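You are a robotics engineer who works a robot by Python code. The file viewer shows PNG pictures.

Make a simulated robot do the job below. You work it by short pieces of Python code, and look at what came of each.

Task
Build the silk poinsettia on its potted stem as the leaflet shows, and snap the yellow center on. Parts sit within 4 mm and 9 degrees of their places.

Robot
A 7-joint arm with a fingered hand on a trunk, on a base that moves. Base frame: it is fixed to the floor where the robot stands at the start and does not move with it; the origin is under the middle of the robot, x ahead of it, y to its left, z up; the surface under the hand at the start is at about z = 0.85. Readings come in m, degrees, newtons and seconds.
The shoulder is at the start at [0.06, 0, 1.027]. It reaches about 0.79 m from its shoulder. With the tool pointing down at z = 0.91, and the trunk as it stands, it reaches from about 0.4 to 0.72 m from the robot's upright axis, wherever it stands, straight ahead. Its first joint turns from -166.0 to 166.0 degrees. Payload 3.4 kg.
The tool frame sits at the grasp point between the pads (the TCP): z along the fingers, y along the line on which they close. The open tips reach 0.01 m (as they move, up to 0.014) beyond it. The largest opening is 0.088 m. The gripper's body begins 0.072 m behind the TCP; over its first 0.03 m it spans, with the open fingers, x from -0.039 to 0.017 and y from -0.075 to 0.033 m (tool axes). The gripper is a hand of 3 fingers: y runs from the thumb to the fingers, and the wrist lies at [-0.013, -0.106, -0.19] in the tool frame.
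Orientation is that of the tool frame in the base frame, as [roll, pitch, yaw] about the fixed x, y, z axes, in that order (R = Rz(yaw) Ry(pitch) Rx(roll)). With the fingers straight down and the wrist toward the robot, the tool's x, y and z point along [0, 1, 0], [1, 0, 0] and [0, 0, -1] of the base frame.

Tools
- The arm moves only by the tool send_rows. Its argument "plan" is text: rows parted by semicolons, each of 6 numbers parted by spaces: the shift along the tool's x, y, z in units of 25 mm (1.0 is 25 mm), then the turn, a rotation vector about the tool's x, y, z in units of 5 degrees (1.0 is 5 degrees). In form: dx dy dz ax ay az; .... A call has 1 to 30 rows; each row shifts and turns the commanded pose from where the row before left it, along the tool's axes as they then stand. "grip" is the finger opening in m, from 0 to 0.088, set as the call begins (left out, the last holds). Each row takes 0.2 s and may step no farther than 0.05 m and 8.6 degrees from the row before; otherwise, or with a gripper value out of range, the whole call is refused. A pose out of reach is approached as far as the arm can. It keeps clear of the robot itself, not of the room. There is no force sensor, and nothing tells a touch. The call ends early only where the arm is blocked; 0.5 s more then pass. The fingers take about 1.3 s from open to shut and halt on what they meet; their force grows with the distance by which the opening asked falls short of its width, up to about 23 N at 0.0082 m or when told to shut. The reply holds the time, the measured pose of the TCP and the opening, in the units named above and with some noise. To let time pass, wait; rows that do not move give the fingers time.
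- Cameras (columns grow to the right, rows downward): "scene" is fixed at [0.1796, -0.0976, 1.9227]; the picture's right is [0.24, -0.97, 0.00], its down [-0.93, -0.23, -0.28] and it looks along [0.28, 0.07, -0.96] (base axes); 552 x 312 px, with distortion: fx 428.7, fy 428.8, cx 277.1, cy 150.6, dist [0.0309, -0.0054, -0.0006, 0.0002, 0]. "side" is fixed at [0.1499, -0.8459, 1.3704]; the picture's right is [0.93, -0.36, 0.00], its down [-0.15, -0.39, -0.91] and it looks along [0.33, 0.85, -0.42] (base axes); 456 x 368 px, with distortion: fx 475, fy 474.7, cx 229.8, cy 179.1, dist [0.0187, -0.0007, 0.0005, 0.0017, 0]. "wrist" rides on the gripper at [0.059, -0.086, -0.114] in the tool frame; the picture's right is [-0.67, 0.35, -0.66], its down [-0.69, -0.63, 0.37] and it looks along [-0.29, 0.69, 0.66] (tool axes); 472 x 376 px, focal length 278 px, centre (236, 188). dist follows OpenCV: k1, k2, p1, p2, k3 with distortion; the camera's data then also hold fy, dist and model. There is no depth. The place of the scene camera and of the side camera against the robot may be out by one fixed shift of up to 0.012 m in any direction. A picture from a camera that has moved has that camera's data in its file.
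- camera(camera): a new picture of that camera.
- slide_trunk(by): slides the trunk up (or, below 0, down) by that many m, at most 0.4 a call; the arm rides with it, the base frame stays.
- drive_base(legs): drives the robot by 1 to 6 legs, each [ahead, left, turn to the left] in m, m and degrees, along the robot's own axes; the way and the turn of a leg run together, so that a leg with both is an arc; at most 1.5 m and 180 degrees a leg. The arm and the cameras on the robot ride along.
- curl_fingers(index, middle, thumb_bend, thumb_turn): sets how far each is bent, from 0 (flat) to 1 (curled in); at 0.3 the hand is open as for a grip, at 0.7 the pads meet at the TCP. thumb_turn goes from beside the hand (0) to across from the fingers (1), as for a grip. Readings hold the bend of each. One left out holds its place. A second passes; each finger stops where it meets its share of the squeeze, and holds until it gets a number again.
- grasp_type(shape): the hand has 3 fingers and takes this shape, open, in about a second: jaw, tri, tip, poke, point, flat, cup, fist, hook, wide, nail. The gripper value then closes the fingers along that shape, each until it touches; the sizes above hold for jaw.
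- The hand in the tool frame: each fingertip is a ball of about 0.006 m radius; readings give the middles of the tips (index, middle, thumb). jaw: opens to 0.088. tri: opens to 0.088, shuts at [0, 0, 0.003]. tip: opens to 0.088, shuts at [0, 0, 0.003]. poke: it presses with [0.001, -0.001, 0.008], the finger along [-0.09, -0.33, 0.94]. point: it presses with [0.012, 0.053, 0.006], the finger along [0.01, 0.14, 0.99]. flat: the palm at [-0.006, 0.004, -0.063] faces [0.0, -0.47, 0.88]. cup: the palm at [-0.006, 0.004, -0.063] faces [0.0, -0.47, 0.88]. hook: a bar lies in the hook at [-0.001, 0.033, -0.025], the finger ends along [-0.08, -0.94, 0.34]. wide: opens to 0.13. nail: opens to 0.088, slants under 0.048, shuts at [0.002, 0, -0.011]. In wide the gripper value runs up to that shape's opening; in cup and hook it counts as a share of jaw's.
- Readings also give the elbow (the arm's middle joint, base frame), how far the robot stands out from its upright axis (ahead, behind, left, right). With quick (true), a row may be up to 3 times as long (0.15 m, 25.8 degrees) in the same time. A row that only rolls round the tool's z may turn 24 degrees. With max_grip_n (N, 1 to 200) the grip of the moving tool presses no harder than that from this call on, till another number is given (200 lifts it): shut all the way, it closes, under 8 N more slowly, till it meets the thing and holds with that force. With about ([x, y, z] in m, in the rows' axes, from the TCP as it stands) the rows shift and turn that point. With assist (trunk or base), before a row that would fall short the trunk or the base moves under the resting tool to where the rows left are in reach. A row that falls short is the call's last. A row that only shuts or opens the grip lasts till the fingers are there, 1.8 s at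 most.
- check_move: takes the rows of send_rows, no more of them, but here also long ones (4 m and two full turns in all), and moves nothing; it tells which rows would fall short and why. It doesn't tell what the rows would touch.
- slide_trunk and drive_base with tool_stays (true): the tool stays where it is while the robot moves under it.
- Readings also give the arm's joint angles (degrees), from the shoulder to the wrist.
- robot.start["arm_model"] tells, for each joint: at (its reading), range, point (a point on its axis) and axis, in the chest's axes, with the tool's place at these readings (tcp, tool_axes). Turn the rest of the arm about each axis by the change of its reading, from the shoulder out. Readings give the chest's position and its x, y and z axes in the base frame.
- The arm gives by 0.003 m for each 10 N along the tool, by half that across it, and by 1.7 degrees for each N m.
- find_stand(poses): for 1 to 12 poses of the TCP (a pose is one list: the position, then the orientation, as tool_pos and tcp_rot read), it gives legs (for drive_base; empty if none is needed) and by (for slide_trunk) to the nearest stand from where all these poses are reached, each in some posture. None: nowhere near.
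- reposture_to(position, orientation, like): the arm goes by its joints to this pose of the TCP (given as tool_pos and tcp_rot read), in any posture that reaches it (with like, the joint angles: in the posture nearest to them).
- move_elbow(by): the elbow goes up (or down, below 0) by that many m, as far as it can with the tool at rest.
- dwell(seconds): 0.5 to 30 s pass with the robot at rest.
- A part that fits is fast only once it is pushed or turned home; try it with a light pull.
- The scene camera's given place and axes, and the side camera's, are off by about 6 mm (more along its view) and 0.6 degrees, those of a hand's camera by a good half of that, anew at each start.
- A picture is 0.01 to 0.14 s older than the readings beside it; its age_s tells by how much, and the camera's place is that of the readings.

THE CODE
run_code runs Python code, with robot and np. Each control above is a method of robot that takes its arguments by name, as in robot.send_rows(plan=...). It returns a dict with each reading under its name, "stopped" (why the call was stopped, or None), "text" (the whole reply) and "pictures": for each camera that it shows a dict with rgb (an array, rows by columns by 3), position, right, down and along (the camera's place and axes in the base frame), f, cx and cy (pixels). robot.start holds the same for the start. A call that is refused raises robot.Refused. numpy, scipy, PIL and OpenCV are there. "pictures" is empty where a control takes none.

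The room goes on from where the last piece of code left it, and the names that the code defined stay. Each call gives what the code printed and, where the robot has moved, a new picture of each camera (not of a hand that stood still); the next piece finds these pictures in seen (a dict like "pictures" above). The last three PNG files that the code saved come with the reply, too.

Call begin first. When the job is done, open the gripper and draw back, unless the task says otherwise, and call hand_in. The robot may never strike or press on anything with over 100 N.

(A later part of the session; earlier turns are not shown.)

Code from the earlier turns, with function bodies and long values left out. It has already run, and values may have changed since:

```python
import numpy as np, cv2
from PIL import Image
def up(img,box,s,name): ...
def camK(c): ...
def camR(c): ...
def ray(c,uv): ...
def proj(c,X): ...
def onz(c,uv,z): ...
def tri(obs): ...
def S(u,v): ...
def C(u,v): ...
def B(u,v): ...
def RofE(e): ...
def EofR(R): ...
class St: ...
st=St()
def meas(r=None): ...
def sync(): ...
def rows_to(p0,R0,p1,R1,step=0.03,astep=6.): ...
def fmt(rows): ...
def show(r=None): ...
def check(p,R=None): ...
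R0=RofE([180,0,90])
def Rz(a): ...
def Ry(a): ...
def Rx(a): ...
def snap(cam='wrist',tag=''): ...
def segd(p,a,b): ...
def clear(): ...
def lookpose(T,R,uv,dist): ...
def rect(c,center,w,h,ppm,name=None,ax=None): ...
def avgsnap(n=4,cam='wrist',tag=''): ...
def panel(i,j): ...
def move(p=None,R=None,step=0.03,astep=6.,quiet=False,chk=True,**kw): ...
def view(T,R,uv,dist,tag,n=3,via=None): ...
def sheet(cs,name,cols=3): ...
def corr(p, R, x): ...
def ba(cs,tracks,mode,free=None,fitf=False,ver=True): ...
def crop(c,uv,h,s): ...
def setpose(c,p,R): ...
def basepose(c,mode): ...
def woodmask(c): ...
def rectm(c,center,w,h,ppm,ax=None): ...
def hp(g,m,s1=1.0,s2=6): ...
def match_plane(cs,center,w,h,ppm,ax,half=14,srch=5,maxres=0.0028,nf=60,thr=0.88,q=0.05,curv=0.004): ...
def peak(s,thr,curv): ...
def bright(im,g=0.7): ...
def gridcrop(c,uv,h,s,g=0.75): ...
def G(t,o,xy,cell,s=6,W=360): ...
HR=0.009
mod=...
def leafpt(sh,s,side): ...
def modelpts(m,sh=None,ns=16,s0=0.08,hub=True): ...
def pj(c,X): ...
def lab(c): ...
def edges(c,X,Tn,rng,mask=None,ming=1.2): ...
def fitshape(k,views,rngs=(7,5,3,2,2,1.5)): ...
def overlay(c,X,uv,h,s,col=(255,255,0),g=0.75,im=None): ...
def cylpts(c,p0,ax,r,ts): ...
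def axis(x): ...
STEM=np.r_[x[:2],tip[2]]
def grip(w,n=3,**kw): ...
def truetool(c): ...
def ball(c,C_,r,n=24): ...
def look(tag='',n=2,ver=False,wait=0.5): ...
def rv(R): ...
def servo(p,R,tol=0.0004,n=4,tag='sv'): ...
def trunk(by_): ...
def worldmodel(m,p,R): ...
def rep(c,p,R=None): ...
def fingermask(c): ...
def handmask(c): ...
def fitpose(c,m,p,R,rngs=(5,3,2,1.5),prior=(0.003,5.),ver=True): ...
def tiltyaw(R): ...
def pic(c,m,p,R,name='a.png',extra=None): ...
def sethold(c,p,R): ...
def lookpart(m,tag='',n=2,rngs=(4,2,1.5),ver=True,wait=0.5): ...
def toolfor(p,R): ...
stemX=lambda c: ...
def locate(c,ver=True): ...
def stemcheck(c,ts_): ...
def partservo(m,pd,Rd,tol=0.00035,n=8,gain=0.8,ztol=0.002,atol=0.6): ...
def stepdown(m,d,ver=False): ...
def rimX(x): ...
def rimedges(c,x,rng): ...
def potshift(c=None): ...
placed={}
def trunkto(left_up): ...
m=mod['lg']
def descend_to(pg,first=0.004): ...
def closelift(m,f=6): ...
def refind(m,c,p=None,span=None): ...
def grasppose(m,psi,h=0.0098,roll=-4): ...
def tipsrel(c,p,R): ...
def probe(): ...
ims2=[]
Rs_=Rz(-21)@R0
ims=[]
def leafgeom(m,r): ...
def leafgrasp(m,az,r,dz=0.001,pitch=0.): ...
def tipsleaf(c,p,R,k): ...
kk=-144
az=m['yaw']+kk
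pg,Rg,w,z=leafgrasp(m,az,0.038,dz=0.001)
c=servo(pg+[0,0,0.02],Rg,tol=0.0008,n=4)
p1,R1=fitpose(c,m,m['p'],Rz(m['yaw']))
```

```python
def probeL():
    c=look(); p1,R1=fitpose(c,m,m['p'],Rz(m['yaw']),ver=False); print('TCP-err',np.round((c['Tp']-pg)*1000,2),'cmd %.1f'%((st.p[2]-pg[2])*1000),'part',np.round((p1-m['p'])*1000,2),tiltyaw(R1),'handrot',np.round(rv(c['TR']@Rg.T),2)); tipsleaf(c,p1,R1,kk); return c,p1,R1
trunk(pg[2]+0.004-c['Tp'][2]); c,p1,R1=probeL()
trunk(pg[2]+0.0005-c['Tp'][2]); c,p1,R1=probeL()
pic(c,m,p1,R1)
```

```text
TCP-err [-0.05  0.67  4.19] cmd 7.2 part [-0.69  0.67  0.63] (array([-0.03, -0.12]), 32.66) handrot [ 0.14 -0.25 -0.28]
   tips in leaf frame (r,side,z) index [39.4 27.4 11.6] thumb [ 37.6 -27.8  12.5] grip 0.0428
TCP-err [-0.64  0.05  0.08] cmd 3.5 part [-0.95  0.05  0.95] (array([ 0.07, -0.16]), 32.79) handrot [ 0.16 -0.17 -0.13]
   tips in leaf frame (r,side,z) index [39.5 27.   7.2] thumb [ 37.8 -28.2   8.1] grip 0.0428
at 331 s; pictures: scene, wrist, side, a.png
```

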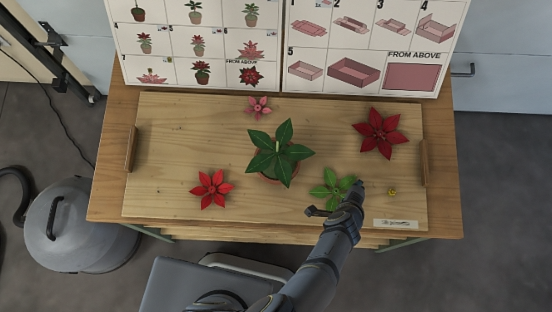

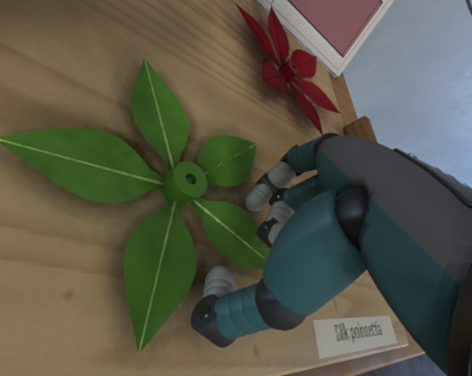

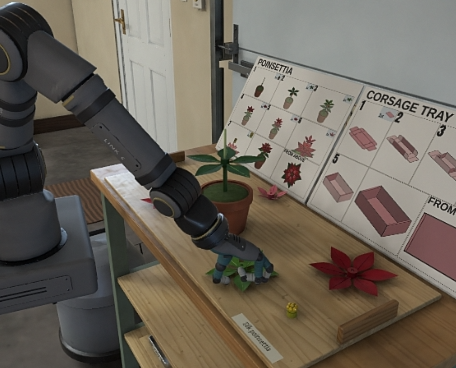

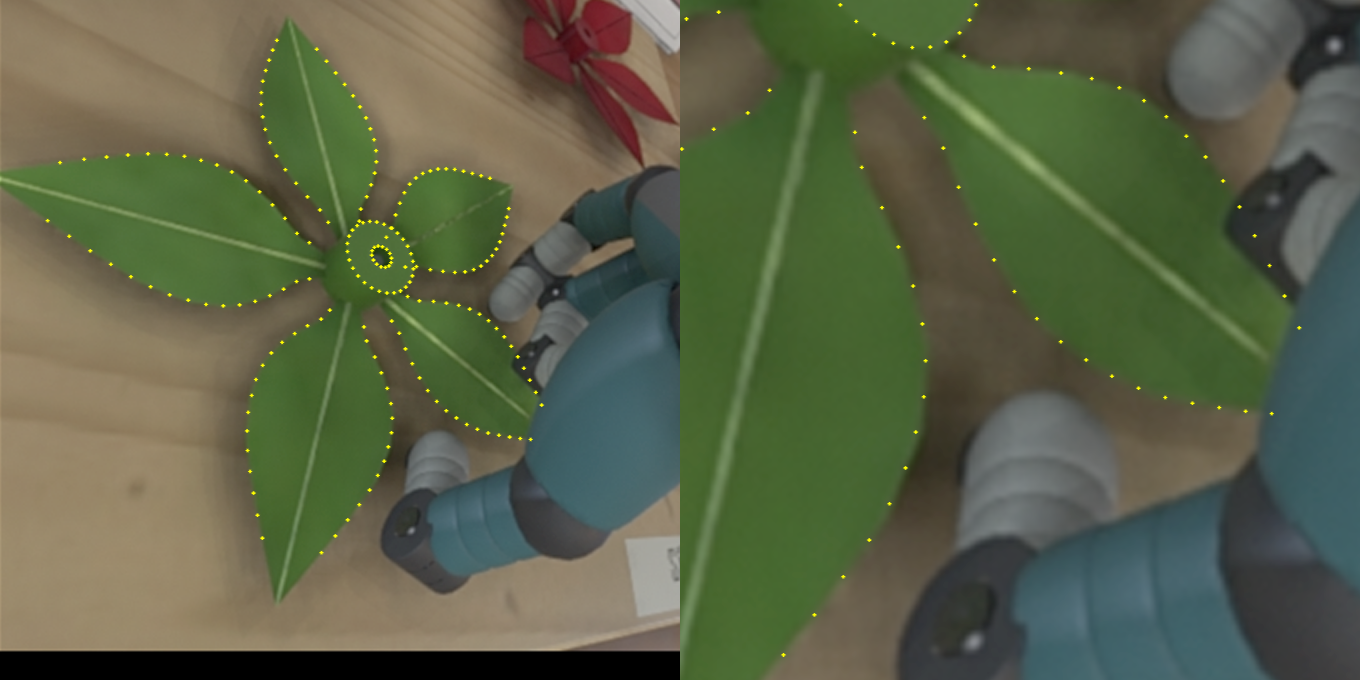

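```python
grip(0.0,6,max_grip_n=5); c,p1,R1=probeL(); sethold(c,p1,R1)
for d in [0.006,0.001,-0.001,0.001]:
    trunk(d); c,p1,R1=lookpart(m,ver=False,wait=3,rngs=(7,4,2,1.5)); tipsleaf(c,p1,R1,kk)
pic(c,m,p1,R1)
```

```text
grip 0.0 -> 0.021 [0.71, 1.0, 0.5, 1.0] [[0.002, 0.0154, -0.0096], [-0.0083, -0.0023, -0.0469], [0.0025, -0.0194, -0.0114]] None
TCP-err [-0.03 -0.82  0.35] cmd 3.5 part [0.23 0.35 1.51] (array([-4.6 , -5.92]), 29.64) handrot [ 0.22 -0.29 -0.11]
   tips in leaf frame (r,side,z) index [36.3 18.4 10.6] thumb [ 39.5 -16.8  12.1] grip 0.021
  in hand mm [40.21 -0.25 -3.88] axis [-6.88 -1.95] | world [ 0.4233 -0.2024  0.8611] (array([-4.6 , -5.92]), 29.64)
  in hand mm [39.93 -0.59 -2.46] axis [-5.35 -0.6 ] | world [ 0.4229 -0.202   0.8651] (array([-2.7 , -4.98]), 30.62)
   tips in leaf frame (r,side,z) index [36.4 18.  11.4] thumb [ 39.1 -17.3  12. ] grip 0.0208
  in hand mm [40.01 -0.55 -2.15] axis [-5.15 -1.38] | world [ 0.4231 -0.2019  0.8659] (array([-3.41, -4.51]), 30.46)
   tips in leaf frame (r,side,z) index [36.4 18.2 11.3] thumb [ 39.3 -17.1  12.4] grip 0.0202
  in hand mm [40.15 -0.45 -2.7 ] axis [-5.98 -1.58] | world [ 0.4233 -0.2016  0.8655] (array([-3.94, -5.21]), 30.15)
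   tips in leaf frame (r,side,z) index [36.4 18.3 11.3] thumb [ 39.3 -17.   12.5] grip 0.0201
  in hand mm [40.04 -0.68 -2.11] axis [-5.17 -1.53] | world [ 0.4232 -0.2019  0.8656] (array([-3.57, -4.46]), 30.58)
   tips in leaf frame (r,side,z) index [36.5 18.3 11.3] thumb [ 39.3 -17.   12.5] grip 0.0201
at 349 s; pictures: scene, wrist, side, a.png
```

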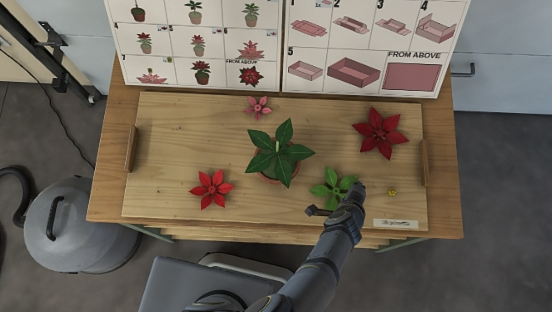

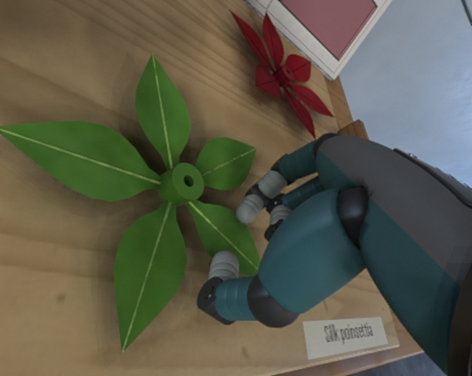

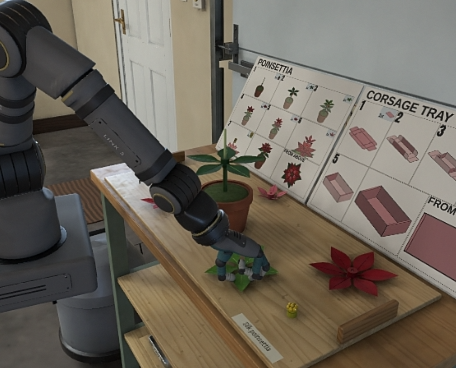

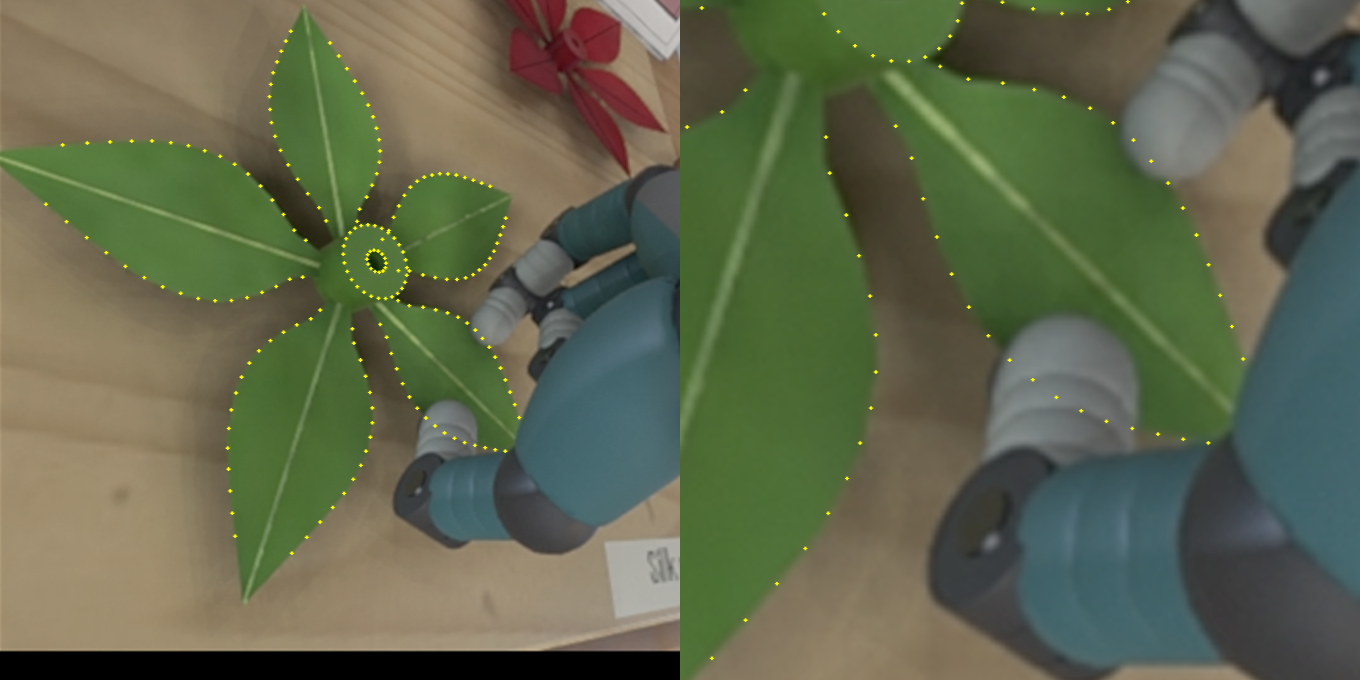

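```python
for d in [0.004,0.006,0.001,-0.001,0.001]:
    trunk(d); c,p1,R1=lookpart(m,ver=False,wait=3,rngs=(7,4,2,1.5)); tipsleaf(c,p1,R1,kk)
pic(c,m,p1,R1)
```

```text
in hand mm [40.38  0.16 -2.76] axis [-6.12 -1.76] | world [ 0.4236 -0.202   0.8706] (array([-4.01, -5.22]), 29.14)
   tips in leaf frame (r,side,z) index [36.4 18.3 11.3] thumb [ 38.6 -17.1  13.1] grip 0.0201
  in hand mm [40.4   0.27 -2.7 ] axis [-6.07 -1.77] | world [ 0.4239 -0.2012  0.8766] (array([-4.07, -5.21]), 29.1)
   tips in leaf frame (r,side,z) index [36.3 18.3 11.3] thumb [ 38.7 -17.1  13.2] grip 0.0201
  in hand mm [40.41  0.31 -2.67] axis [-6.13 -1.78] | world [ 0.424  -0.2011  0.8774] (array([-4.11, -5.2 ]), 29.08)
   tips in leaf frame (r,side,z) index [36.3 18.2 11.4] thumb [ 38.7 -17.2  13.2] grip 0.0201
  in hand mm [40.42  0.29 -2.69] axis [-6.15 -1.78] | world [ 0.4233 -0.2005  0.8765] (array([-4.08, -5.21]), 29.0)
   tips in leaf frame (r,side,z) index [36.3 18.2 11.4] thumb [ 38.7 -17.1  13.2] grip 0.0201
  in hand mm [40.41  0.34 -2.66] axis [-6.13 -1.78] | world [ 0.4241 -0.202   0.8775] (array([-4.12, -5.23]), 29.07)
   tips in leaf frame (r,side,z) index [36.3 18.2 11.4] thumb [ 38.7 -17.2  13.2] grip 0.0201
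at 367 s; pictures: scene, wrist, side, a.png
```

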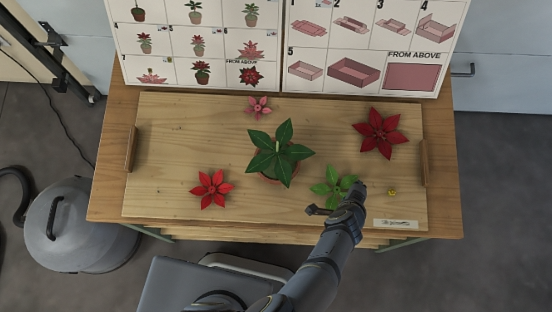

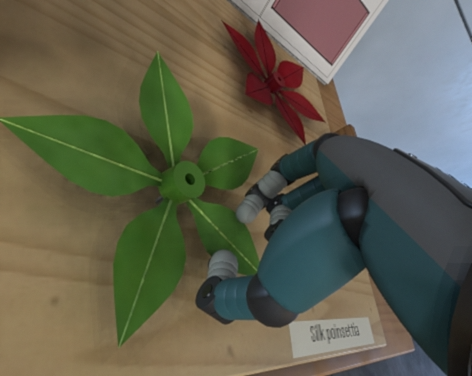

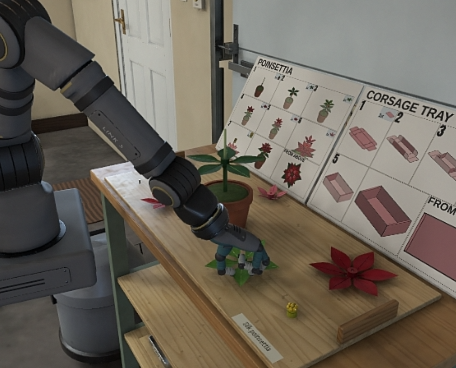

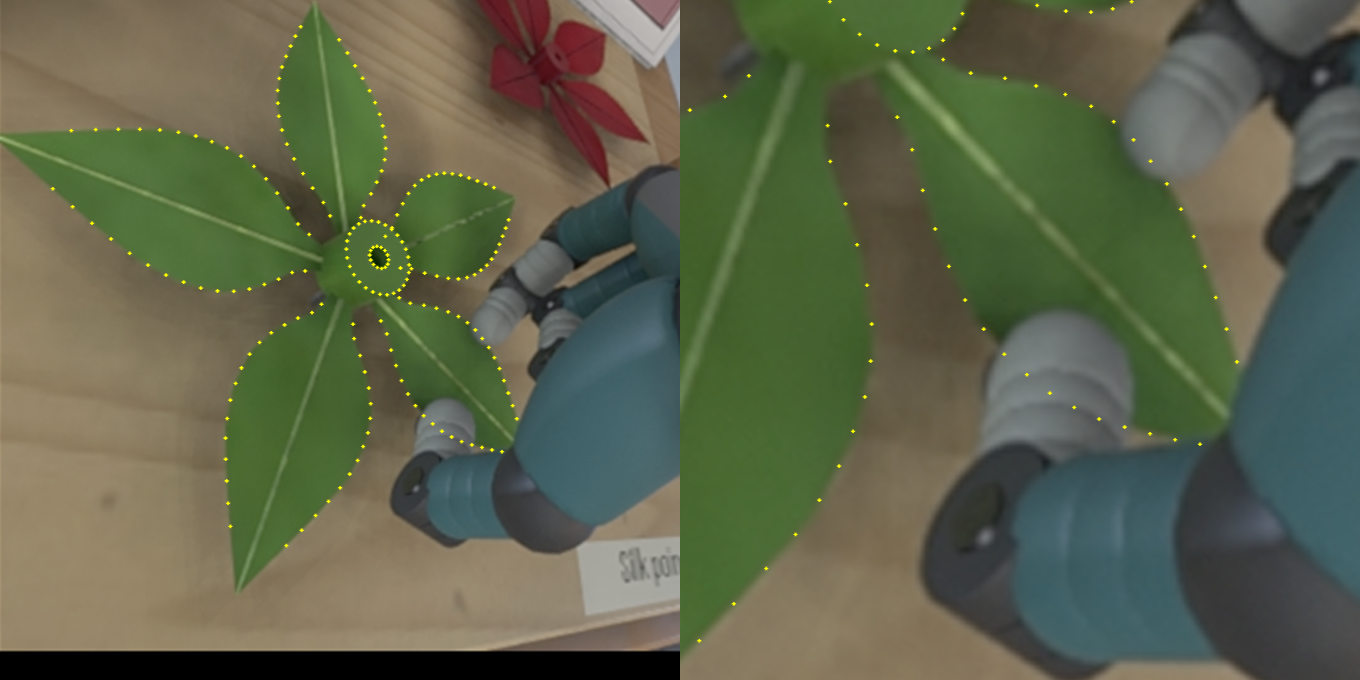

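```python
Rd=Rz(26.2)
trunk(0.01)
pt_,Rt_=toolfor(np.array([0.42,-0.235,0.895]),Rd)
move(pt_,Rt_,step=0.01,astep=2); c,p1,R1=lookpart(m,ver=False,rngs=(7,4,2,1.5)); tipsleaf(c,p1,R1,kk)
print(st.last['trunk travel left (down, up)'])
if abs(st.hp[2]+0.0027)<0.002:
    pt_,Rt_=toolfor(np.array([0.42,-0.235,1.115]),Rd)
    move(pt_,Rt_,step=0.015); c,p1,R1=lookpart(m,ver=True,rngs=(7,4,2,1.5)); tipsleaf(c,p1,R1,kk); clear()
pic(c,m,p1,R1)
```

```text
err mm [ 1.2  6.2 -5. ] deg [ 0.05 -0.23  0.11] pos [0.4042, -0.2655, 0.8917] rot [-178.4, 6.0, 65.9] grip 0.0201 stopped None q [53.4, 18.5, 14.1, 122.5, 11.2, 4.3, -30.0]
  in hand mm [40.51  0.53 -2.59] axis [-6.21 -1.8 ] | world [ 0.4231 -0.2292  0.8902] (array([-0.23, -0.28]), 25.94)
   tips in leaf frame (r,side,z) index [36.3 18.2 11.5] thumb [ 38.8 -17.2  13.4] grip 0.0201
[-0.541, 0.049]
err mm [ 1.6  8.5 -0.7] deg [ 0.16 -0.19 -0.16] pos [0.4046, -0.2633, 1.1161] rot [-178.3, 6.0, 65.9] grip 0.0203 stopped None q [49.7, -2.3, 9.3, 102.0, 6.9, 45.0, -21.2]
loc n [125, 33] dx [ 0.19  0.36  0.23  0.03 -0.01 -0.09] med 0.41 sd [0.28 0.38 0.2  0.04 0.03 0.03]
  fit n 200 med px 0.18 dx [ 0.11  0.04 -0.15  0.03  0.11  0.02] sd [0.05 0.04 0.08 0.12 0.08 0.05]
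  in hand mm [40.61  0.6  -2.45] axis [-6.19 -1.68] | world [ 0.4227 -0.2274  1.1133] (array([-0.19, -0.2 ]), 25.92)
   tips in leaf frame (r,side,z) index [36.4 18.1 11.7] thumb [ 38.9 -17.3  13.5] grip 0.0203
wrist [ 0.3157 -0.2157  1.3092] elbow [ 0.0786 -0.0118  1.3268] forearm-stem 0.316 hand-stem 0.241
at 374 s; pictures: scene, wrist, side, a.png
```

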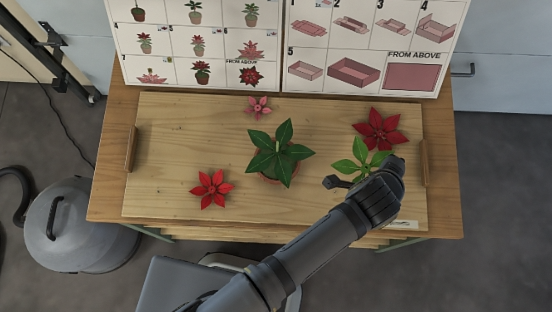

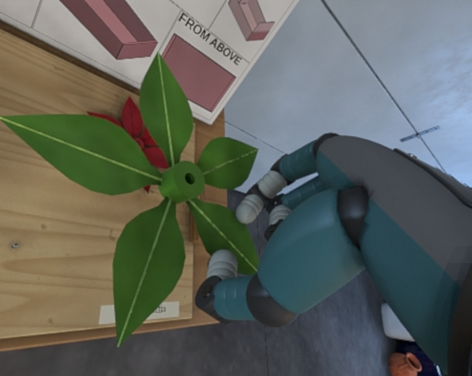

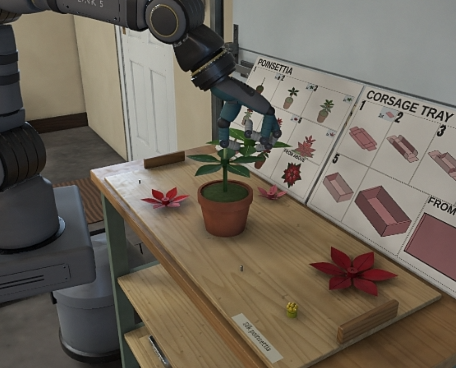

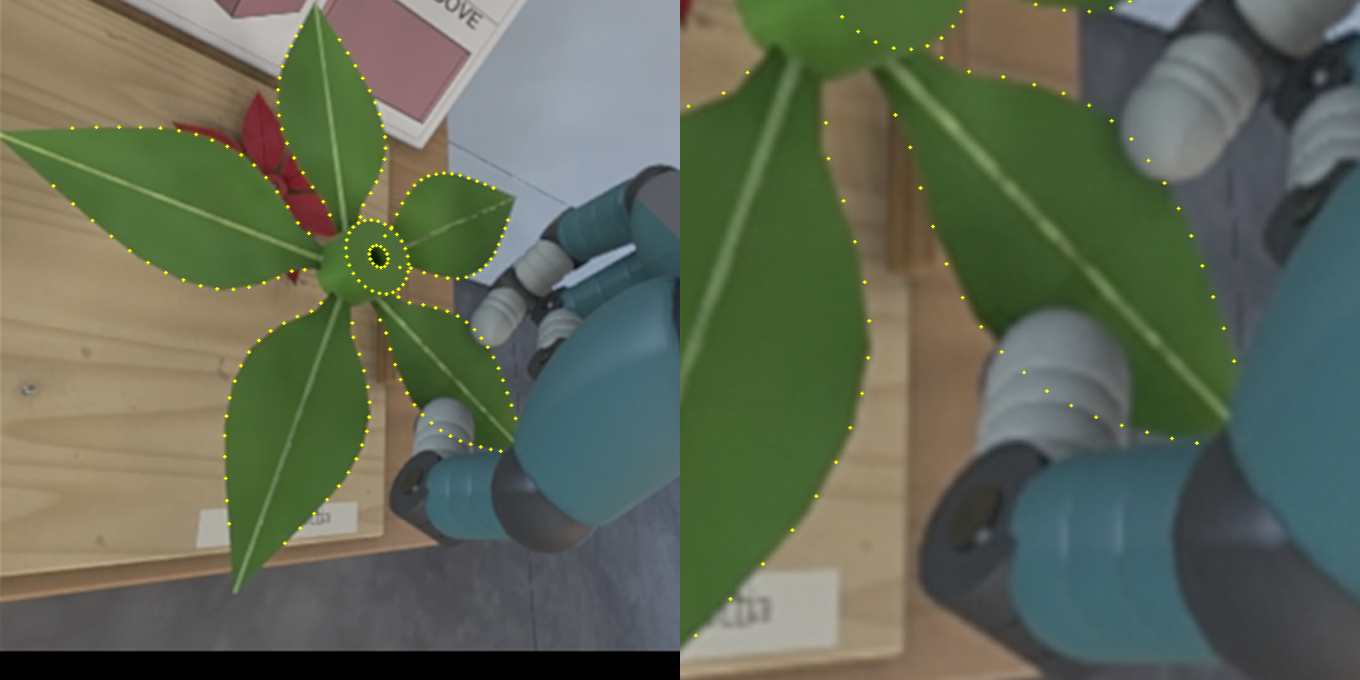

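```python
def bias(c,b): v=(c['position']-STEM)*[1,1,0]; return v/np.linalg.norm(v)*b
move(st.p+(STEM+[0,0,0.03]-p1),step=0.015)
c,p1,R1=lookpart(m,ver=True); tipsleaf(c,p1,R1,kk); potshift(c)
BI=bias(c,0.0004); print(BI)
c,p1,R1=partservo(m,STEM+BI+[0,0,0.010],Rd,tol=0.0006,n=5,atol=1.0); tipsleaf(c,p1,R1,kk)
def pic2(c,m,p,R,name='a.png',extra=None,h=45):
    X=np.vstack([worldmodel(m,p,R)[0]]+([extra] if extra is not None else []))
    Image.fromarray(np.hstack([overlay(c,X,(170,190),170,2),overlay(c,X,proj(c,p),h,340/h)])).save(name)
pic2(c,m,p1,R1,extra=stemX(c))
def sidepic(name='b.png',z=None):
    s_=avgsnap(6,'side'); Image.fromarray(bright(crop(s_,(225,135),45,9))).save(name); return s_
sidepic()
```

```text
err mm [ 2.2  6.6 -3.7] deg [ 0.16 -0.19 -0.36] pos [0.4322, -0.0831, 1.109] rot [-178.3, 6.0, 65.7] grip 0.0203 stopped None q [45.9, -15.8, 32.7, 114.0, -5.1, 45.7, 13.2]
loc n [421, 13] dx [-0.56 -0.02 -0.5   0.08 -0.07 -0.11] med 0.46 sd [0.11 0.22 0.08 0.03 0.01 0.01]
  fit n 194 med px 0.18 dx [-0.12  0.09  0.23 -0.38 -0.02 -0.09] sd [0.05 0.04 0.08 0.13 0.09 0.05]
  in hand mm [40.56  0.48 -2.67] axis [-5.84 -1.85] | world [ 0.4496 -0.0463  1.107 ] (array([-0.24,  0.15]), 25.78)
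   tips in leaf frame (r,side,z) index [36.4 18.3 11.2] thumb [ 39.  -17.   13.1] grip 0.0203
  pot shift mm (side; wrist) [array([ 0.19, -0.01])]
[-0.0003  0.0003  0.    ]
  in hand mm [40.56  0.49 -2.67] axis [-5.83 -1.85] | world [ 0.4495 -0.0464  1.1071] (array([-0.24,  0.18]), 25.78)
 part err mm [ -0.17   1.42 -17.82] deg [0.18 0.24 0.42] grip 0.0203
  in hand mm [40.6   0.48 -2.62] axis [-5.88 -1.78] | world [ 0.4493 -0.0461  1.09  ] (array([-0.17,  0.11]), 25.81)
 part err mm [ 0.06  1.11 -0.73] deg [0.11 0.17 0.39] grip 0.0203
  in hand mm [40.61  0.45 -2.62] axis [-5.88 -1.75] | world [ 0.4496 -0.0453  1.0899] (array([-0.14,  0.08]), 25.8)
 part err mm [-0.26  0.26 -0.65] deg [0.08 0.15 0.4 ] grip 0.0203
   tips in leaf frame (r,side,z) index [36.5 18.3 11.3] thumb [ 39.  -17.1  13.1] grip 0.0203
at 380 s; pictures: scene, wrist, side, a.png, b.png
```

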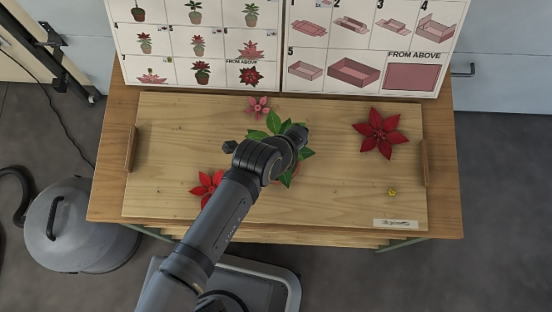

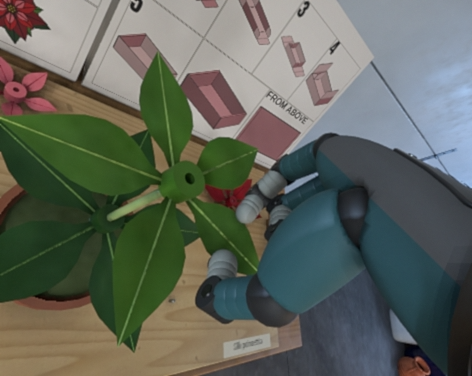

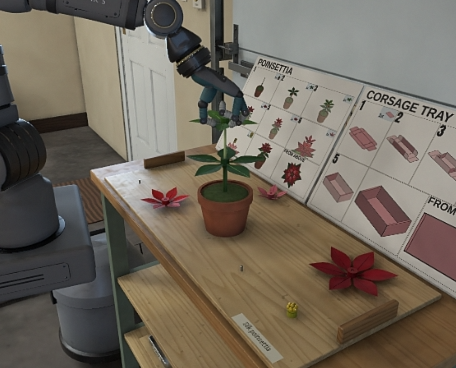

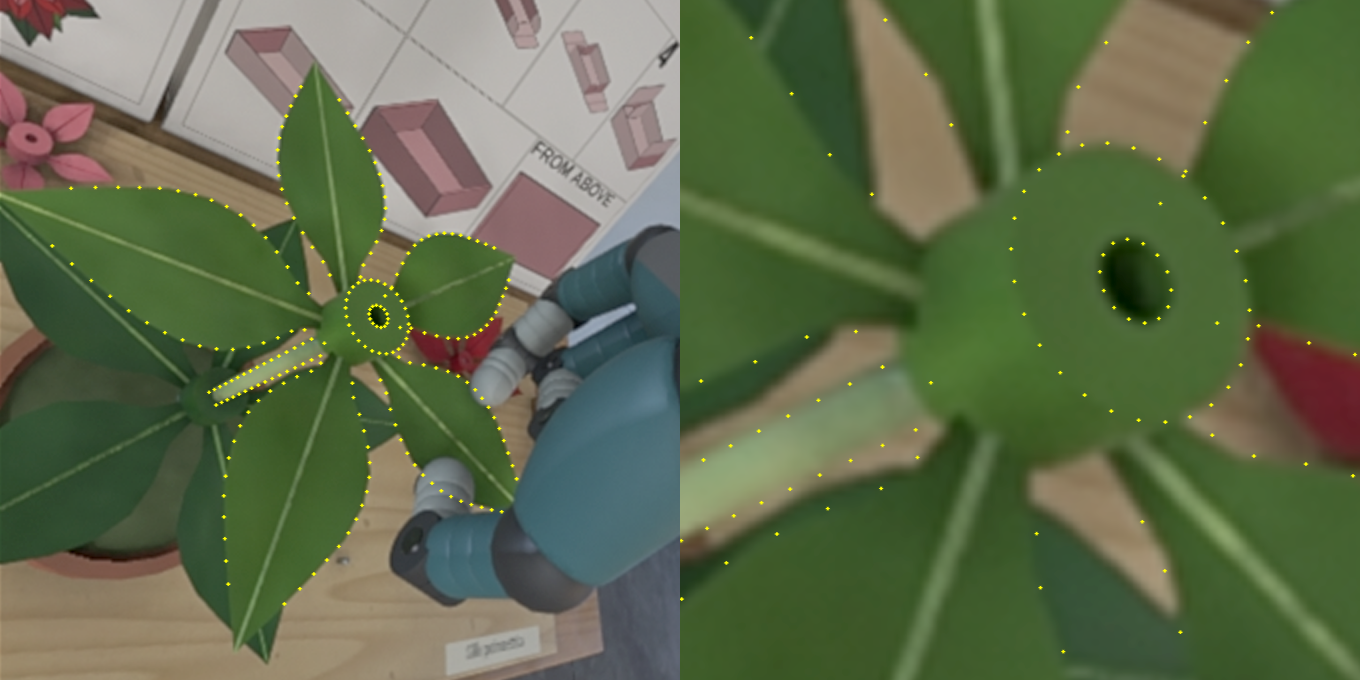

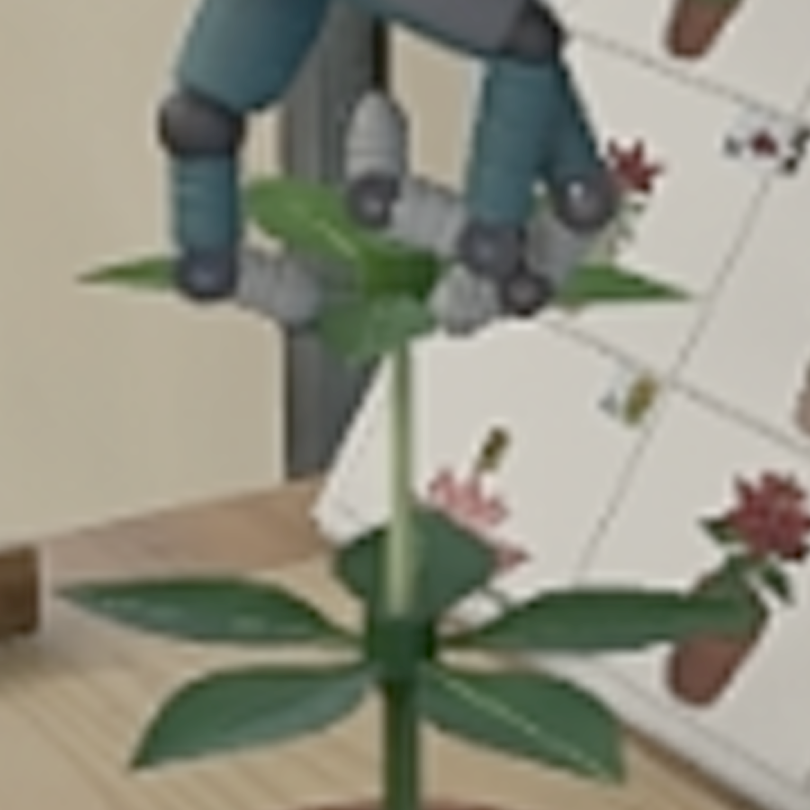

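```python
def thread(m,steps,hz0=None,lat=0.0011,dzmax=0.0008):
    h0=st.hp.copy() if hz0 is None else hz0
    for d in steps:
        c,p1,R1=stepdown(m,d)
        if (h0-st.hp)[2]>dzmax or np.linalg.norm((p1-STEM-BI)[:2])>lat: print('HALT'); return c,p1,R1,False
    return c,p1,R1,True
stemcheck(c,np.linspace(-0.04,-0.006,8))
c,p1,R1,ok=thread(m,[0.007],lat=0.0007)
if not ok: c,p1,R1=partservo(m,STEM+BI+[0,0,0.004],Rd,tol=0.0005,n=5,atol=2.0,gain=0.7)
if np.linalg.norm((p1-STEM-BI)[:2])<0.0007:
    c,p1,R1,ok=thread(m,[0.003,0.002,0.002,0.003]); potshift(c)
pic2(c,m,p1,R1,extra=stemX(c))
```

```text
stem offset mm [-0.32 -0.31  0.44  0.37  0.23  0.4   0.44 -0.36] width err [ 0.2  0.   1.3  1.1  0.9  1.   1.4 -0.1]
  in hand mm [40.62  0.48 -2.58] axis [-5.95 -1.77] | world [ 0.4492 -0.0456  1.0833] (array([-0.18,  0.04]), 25.85)
 -> hole vs tip mm [-0.5  -0.37  4.09] cmd z 1.0879 TCP z 1.0850 grip 0.0203
  in hand mm [40.63  0.44 -2.6 ] axis [-5.93 -1.72] | world [ 0.4492 -0.0452  1.0803] (array([-0.13,  0.03]), 25.82)
 -> hole vs tip mm [-0.48  0.1   1.05] cmd z 1.0849 TCP z 1.0819 grip 0.0203
  in hand mm [40.63  0.4  -2.62] axis [-5.96 -1.71] | world [ 0.4491 -0.0447  1.0781] (array([-0.11,  0.  ]), 25.83)
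 -> hole vs tip mm [-0.56  0.55 -1.13] cmd z 1.0829 TCP z 1.0797 grip 0.0203
  in hand mm [40.65  0.51 -2.66] axis [-5.92 -1.74] | world [ 0.4494 -0.0451  1.0761] (array([-0.14,  0.06]), 25.66)
 -> hole vs tip mm [-0.25  0.13 -3.16] cmd z 1.0809 TCP z 1.0776 grip 0.0203
  in hand mm [40.78  0.7  -3.06] axis [-6.49 -1.83] | world [ 0.4495 -0.0452  1.0735] (array([-0.46, -0.44]), 25.34)
 -> hole vs tip mm [-0.19  0.09 -5.78] cmd z 1.0779 TCP z 1.0746 grip 0.0203
  pot shift mm (side; wrist) [array([ 0.18, -0.04])]
at 386 s; pictures: scene, wrist, side, a.png
```

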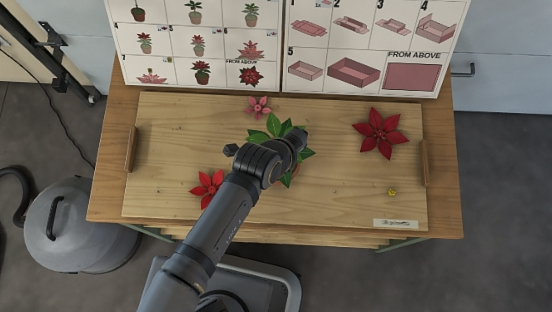

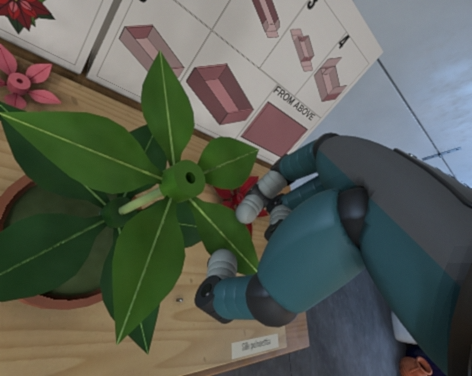

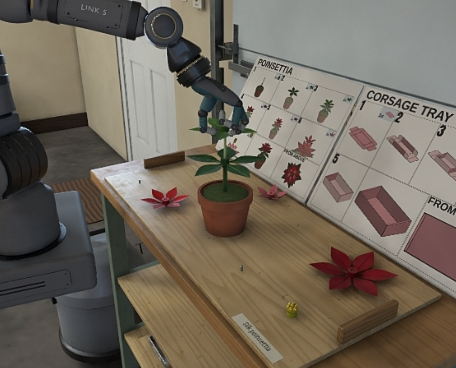

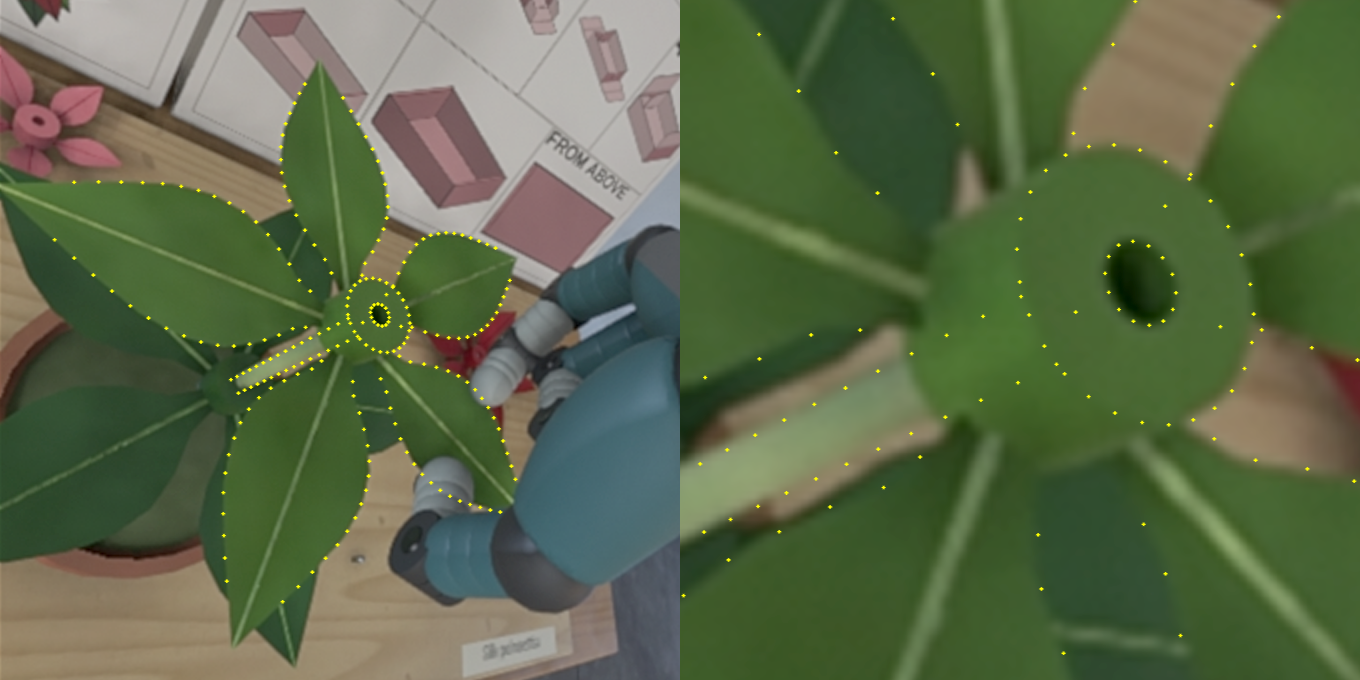

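```python
h0=np.array([0.0406,0.0005,-0.0026])
c,p1,R1,ok=thread(m,[0.004,0.005,0.008,0.012,0.012,0.010],hz0=h0,dzmax=0.002); potshift(c)
pic2(c,m,p1,R1,extra=stemX(c)); sidepic();
```

```text
in hand mm [40.75  0.62 -2.87] axis [-6.06 -1.7 ] | world [ 0.4494 -0.0448  1.0696] (array([-0.15, -0.09]), 25.4)
 -> hole vs tip mm [-0.26  0.48 -9.69] cmd z 1.0739 TCP z 1.0709 grip 0.0203
  in hand mm [40.66  0.69 -2.95] axis [-6.25 -1.14] | world [ 0.4494 -0.0451  1.0645] (array([ 0.28, -0.5 ]), 25.61)
 -> hole vs tip mm [ -0.31   0.2  -14.79] cmd z 1.0689 TCP z 1.0657 grip 0.0203
  in hand mm [40.51  0.2  -2.71] axis [-5.96 -0.86] | world [ 0.4497 -0.045   1.0568] (array([ 0.69, -0.34]), 26.3)
 -> hole vs tip mm [  0.02   0.24 -22.45] cmd z 1.0609 TCP z 1.0583 grip 0.0203
  in hand mm [40.61  0.27 -3.13] axis [-6.21 -0.97] | world [ 0.4494 -0.045   1.0452] (array([ 0.47, -0.52]), 26.24)
 -> hole vs tip mm [ -0.23   0.25 -34.03] cmd z 1.0489 TCP z 1.0463 grip 0.0203
  in hand mm [40.61  0.33 -3.36] axis [-6.19 -1.  ] | world [ 0.4494 -0.045   1.0331] (array([ 0.47, -0.48]), 25.87)
 -> hole vs tip mm [ -0.28   0.26 -46.1 ] cmd z 1.0369 TCP z 1.0340 grip 0.0203
  in hand mm [40.48  0.11 -3.07] axis [-5.72 -0.86] | world [ 0.4497 -0.0452  1.0226] (array([ 0.78, -0.12]), 26.25)
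 -> hole vs tip mm [ -0.     0.06 -56.66] cmd z 1.0269 TCP z 1.0237 grip 0.0203
  pot shift mm (side; wrist) [array([0.16, 0.  ])]
at 394 s; pictures: scene, wrist, side, a.png, b.png
```

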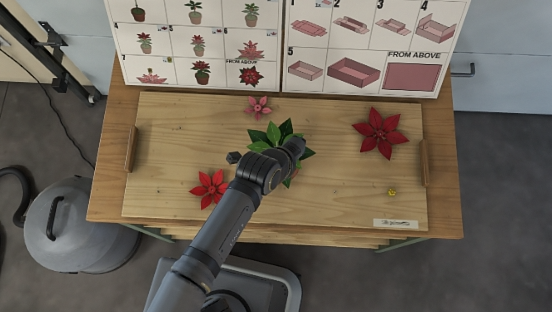

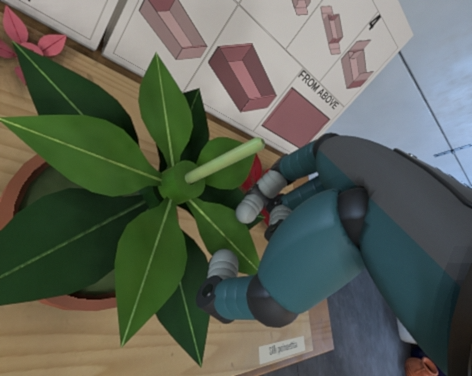

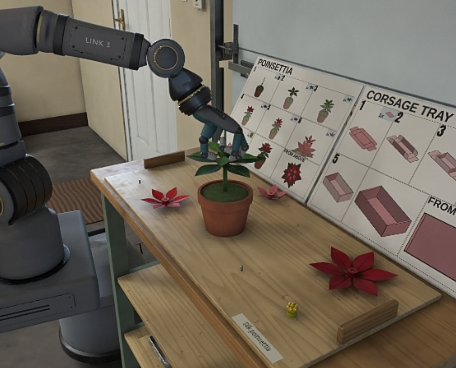

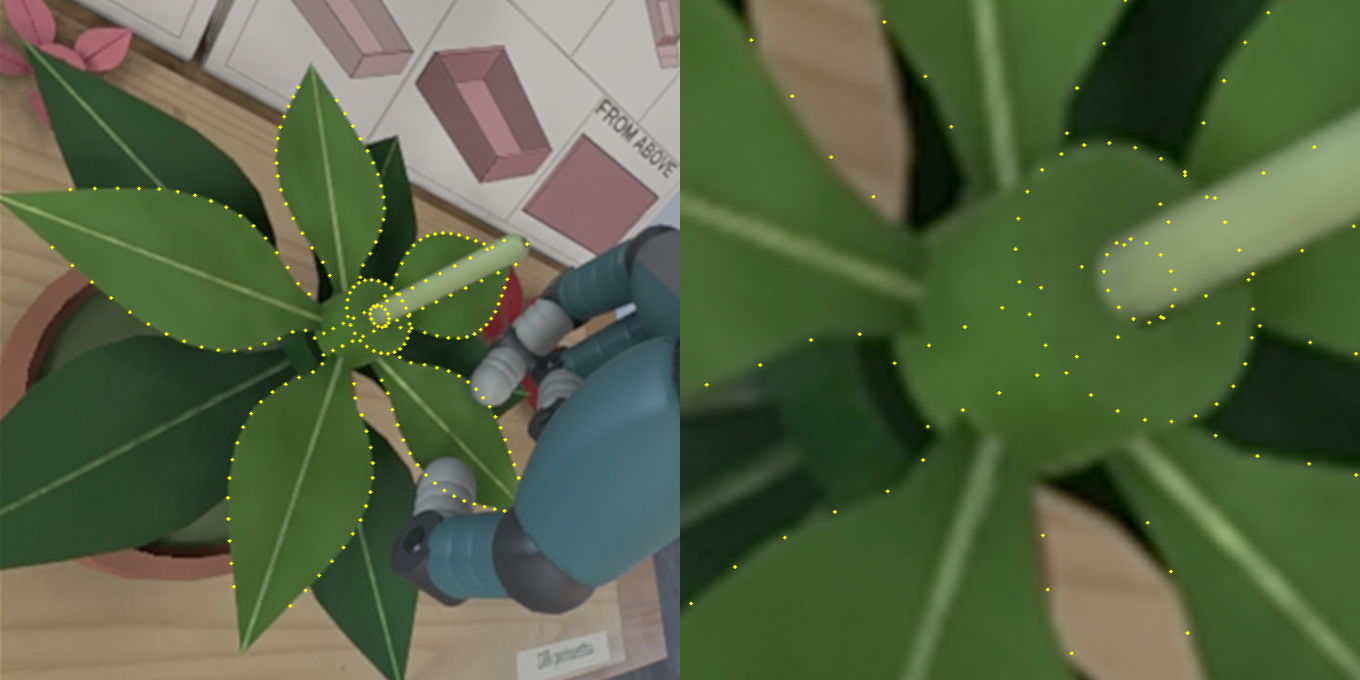

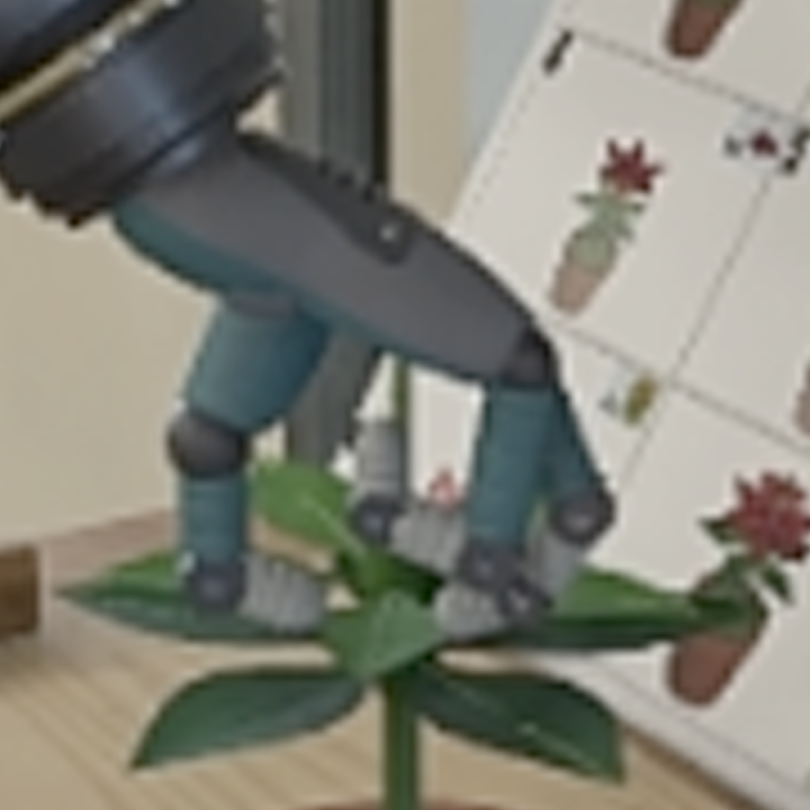

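```python
c,p1,R1,ok=thread(m,[0.0035,0.0012],hz0=h0,dzmax=0.002)
def fitonly(m,p1,R1,rngs=(5,3,2,1.5)):
    c=look(); p1,R1=fitpose(c,m,p1,R1,rngs=rngs,ver=False); print('  part',p1,tiltyaw(R1)); return c,p1,R1
grip(0.039,6); c,p1,R1=fitonly(m,p1,R1); tipsleaf(c,p1,R1,kk)
trunk(0.006); c,p1,R1=fitonly(m,p1,R1); tipsleaf(c,p1,R1,kk)
pic2(c,m,p1,R1)
```

```text
in hand mm [40.51  0.34 -3.13] axis [-6.02 -0.86] | world [ 0.4493 -0.045   1.0191] (array([ 0.63, -0.39]), 26.05)
 -> hole vs tip mm [ -0.33   0.25 -60.15] cmd z 1.0234 TCP z 1.0202 grip 0.0203
  in hand mm [40.58  0.46 -3.38] axis [-6.35 -0.91] | world [ 0.4494 -0.0451  1.0185] (array([ 0.45, -0.7 ]), 25.87)
 -> hole vs tip mm [ -0.27   0.17 -60.73] cmd z 1.0222 TCP z 1.0193 grip 0.0203
grip 0.039 -> 0.0412 [0.6, 0.93, 0.39, 1.0] [[0.0011, 0.0262, -0.0121], [-0.0092, -0.0028, -0.0401], [0.001, -0.0276, -0.0119]] None
  part [ 0.4495 -0.0448  1.0183] (array([-0.01, -0.  ]), 25.96)
   tips in leaf frame (r,side,z) index [37.4 28.4 12. ] thumb [ 40.9 -25.3  13.3] grip 0.0412
  part [ 0.4495 -0.0448  1.0184] (array([0.04, 0.1 ]), 25.92)
   tips in leaf frame (r,side,z) index [37.1 28.4 17.8] thumb [ 40.6 -25.2  19.1] grip 0.0412
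at 401 s; pictures: scene, wrist, side, a.png
```

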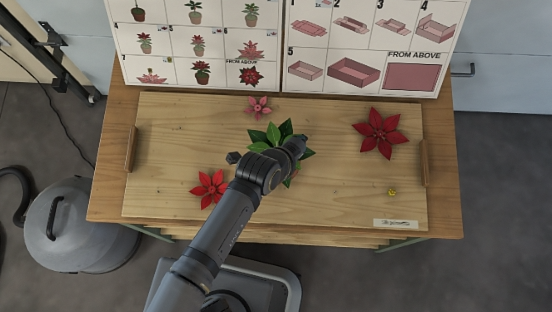

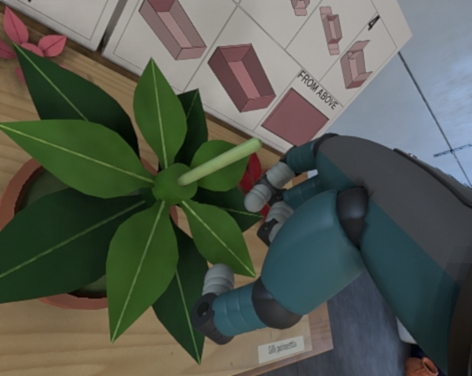

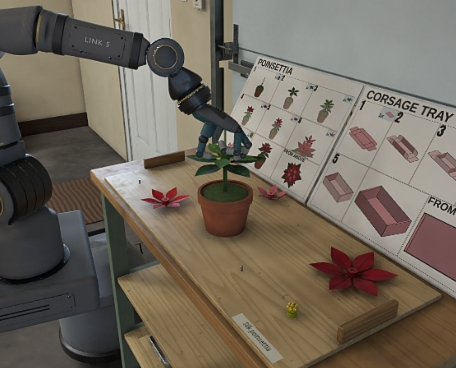

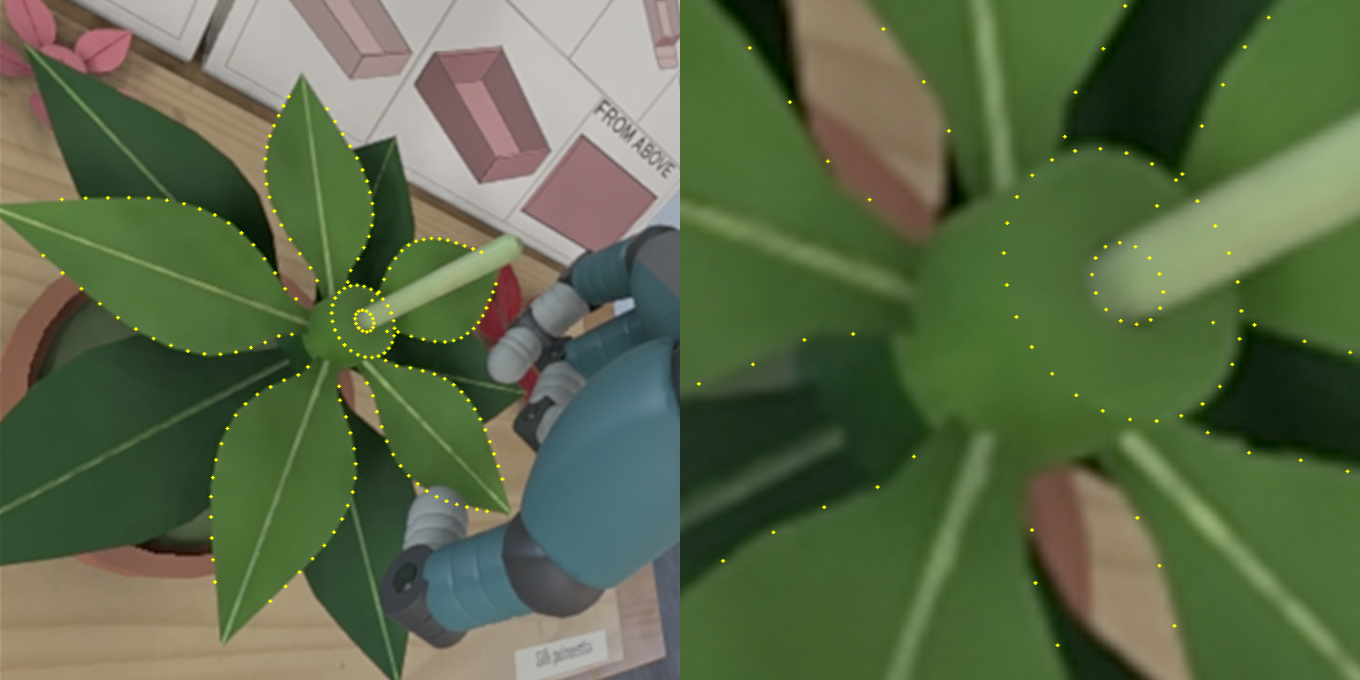

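```python
trunk(0.05); move(st.p+[0,0,0.05],quiet=True); c,p1,R1=fitonly(m,p1,R1); placed['lg']=(p1,R1)
pp,RR=fitpose(c,mod['dg'],*placed['dg'],rngs=(2,1.5)); print('dg',pp,tiltyaw(RR)); potshift(c)
m=mod['dr']
def leafgrasp(m,az,r,dz=0.001,pitch=0.,skew=0.):
    w,z=leafgeom(m,r); pt=m['p']+Rz(az)@np.array([r,0,z])
    Rg=Rz(az)@Ry(-pitch)@Rz(90+skew)@R0
    return pt-Rg@np.array([0.001,0,-0.011+dz]),Rg,w,z
kk=-60; az=m['yaw']+kk
pg,Rg,w,z=leafgrasp(m,az,0.0455,dz=0.002,pitch=8,skew=5); print(pg,EofR(Rg),w,z)
for nm,t in [('index',[0,0.027,-0.011]),('thumb',[0.001,-0.027,-0.012]),('knuckle',[0.002,-0.045,-0.012])]:
    print(nm,np.round((pg+Rg@np.array(t)-m['p'])@Rz(az)*1000,1))
move([0.47,-0.25,1.12],Rg); trunkto(0.09); clear()
check(pg+[0,0,0.02],Rg)
```

```text
part [ 0.4494 -0.0444  1.0183] (array([-0.3 , -0.29]), 25.93)
  fit n 130 med px 0.21 dx [-0.06  0.63 -0.41  0.05 -0.35  0.11] sd [0.1  0.1  0.26 0.19 0.17 0.08]
dg [ 0.4496 -0.0448  1.0043] (array([-0.11, -0.26]), -6.69)
  pot shift mm (side; wrist) [array([0.18, 0.02])]
[ 0.5981 -0.3349  0.8617] [-179.2982    7.9694   91.4206] 0.016805319386020694 0.010918111309247644
index [43.9 27.  12.7]
thumb [ 47.4 -26.9  14.2]
knuckle [ 48.  -44.9  14.3]
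err mm [ 3.4  5.7 -1.4] deg [-0.03 -0.1   0.09] pos [0.4734, -0.2443, 1.1186] rot [-179.4, 8.0, 91.5] grip 0.0412 stopped None q [48.7, 9.2, 13.3, 85.6, 17.4, 52.8, -46.9]
wrist [ 0.3686 -0.232   1.2848] elbow [ 0.1144 -0.0522  1.2789] forearm-stem 0.286 hand-stem 0.207
every row is in reach
fingertips at the last pose, as now bent (base frame): [[0.627, -0.326, 0.89], [0.599, -0.332, 0.921], [0.575, -0.327, 0.892]]
at 406 s; pictures: scene, wrist, side
```

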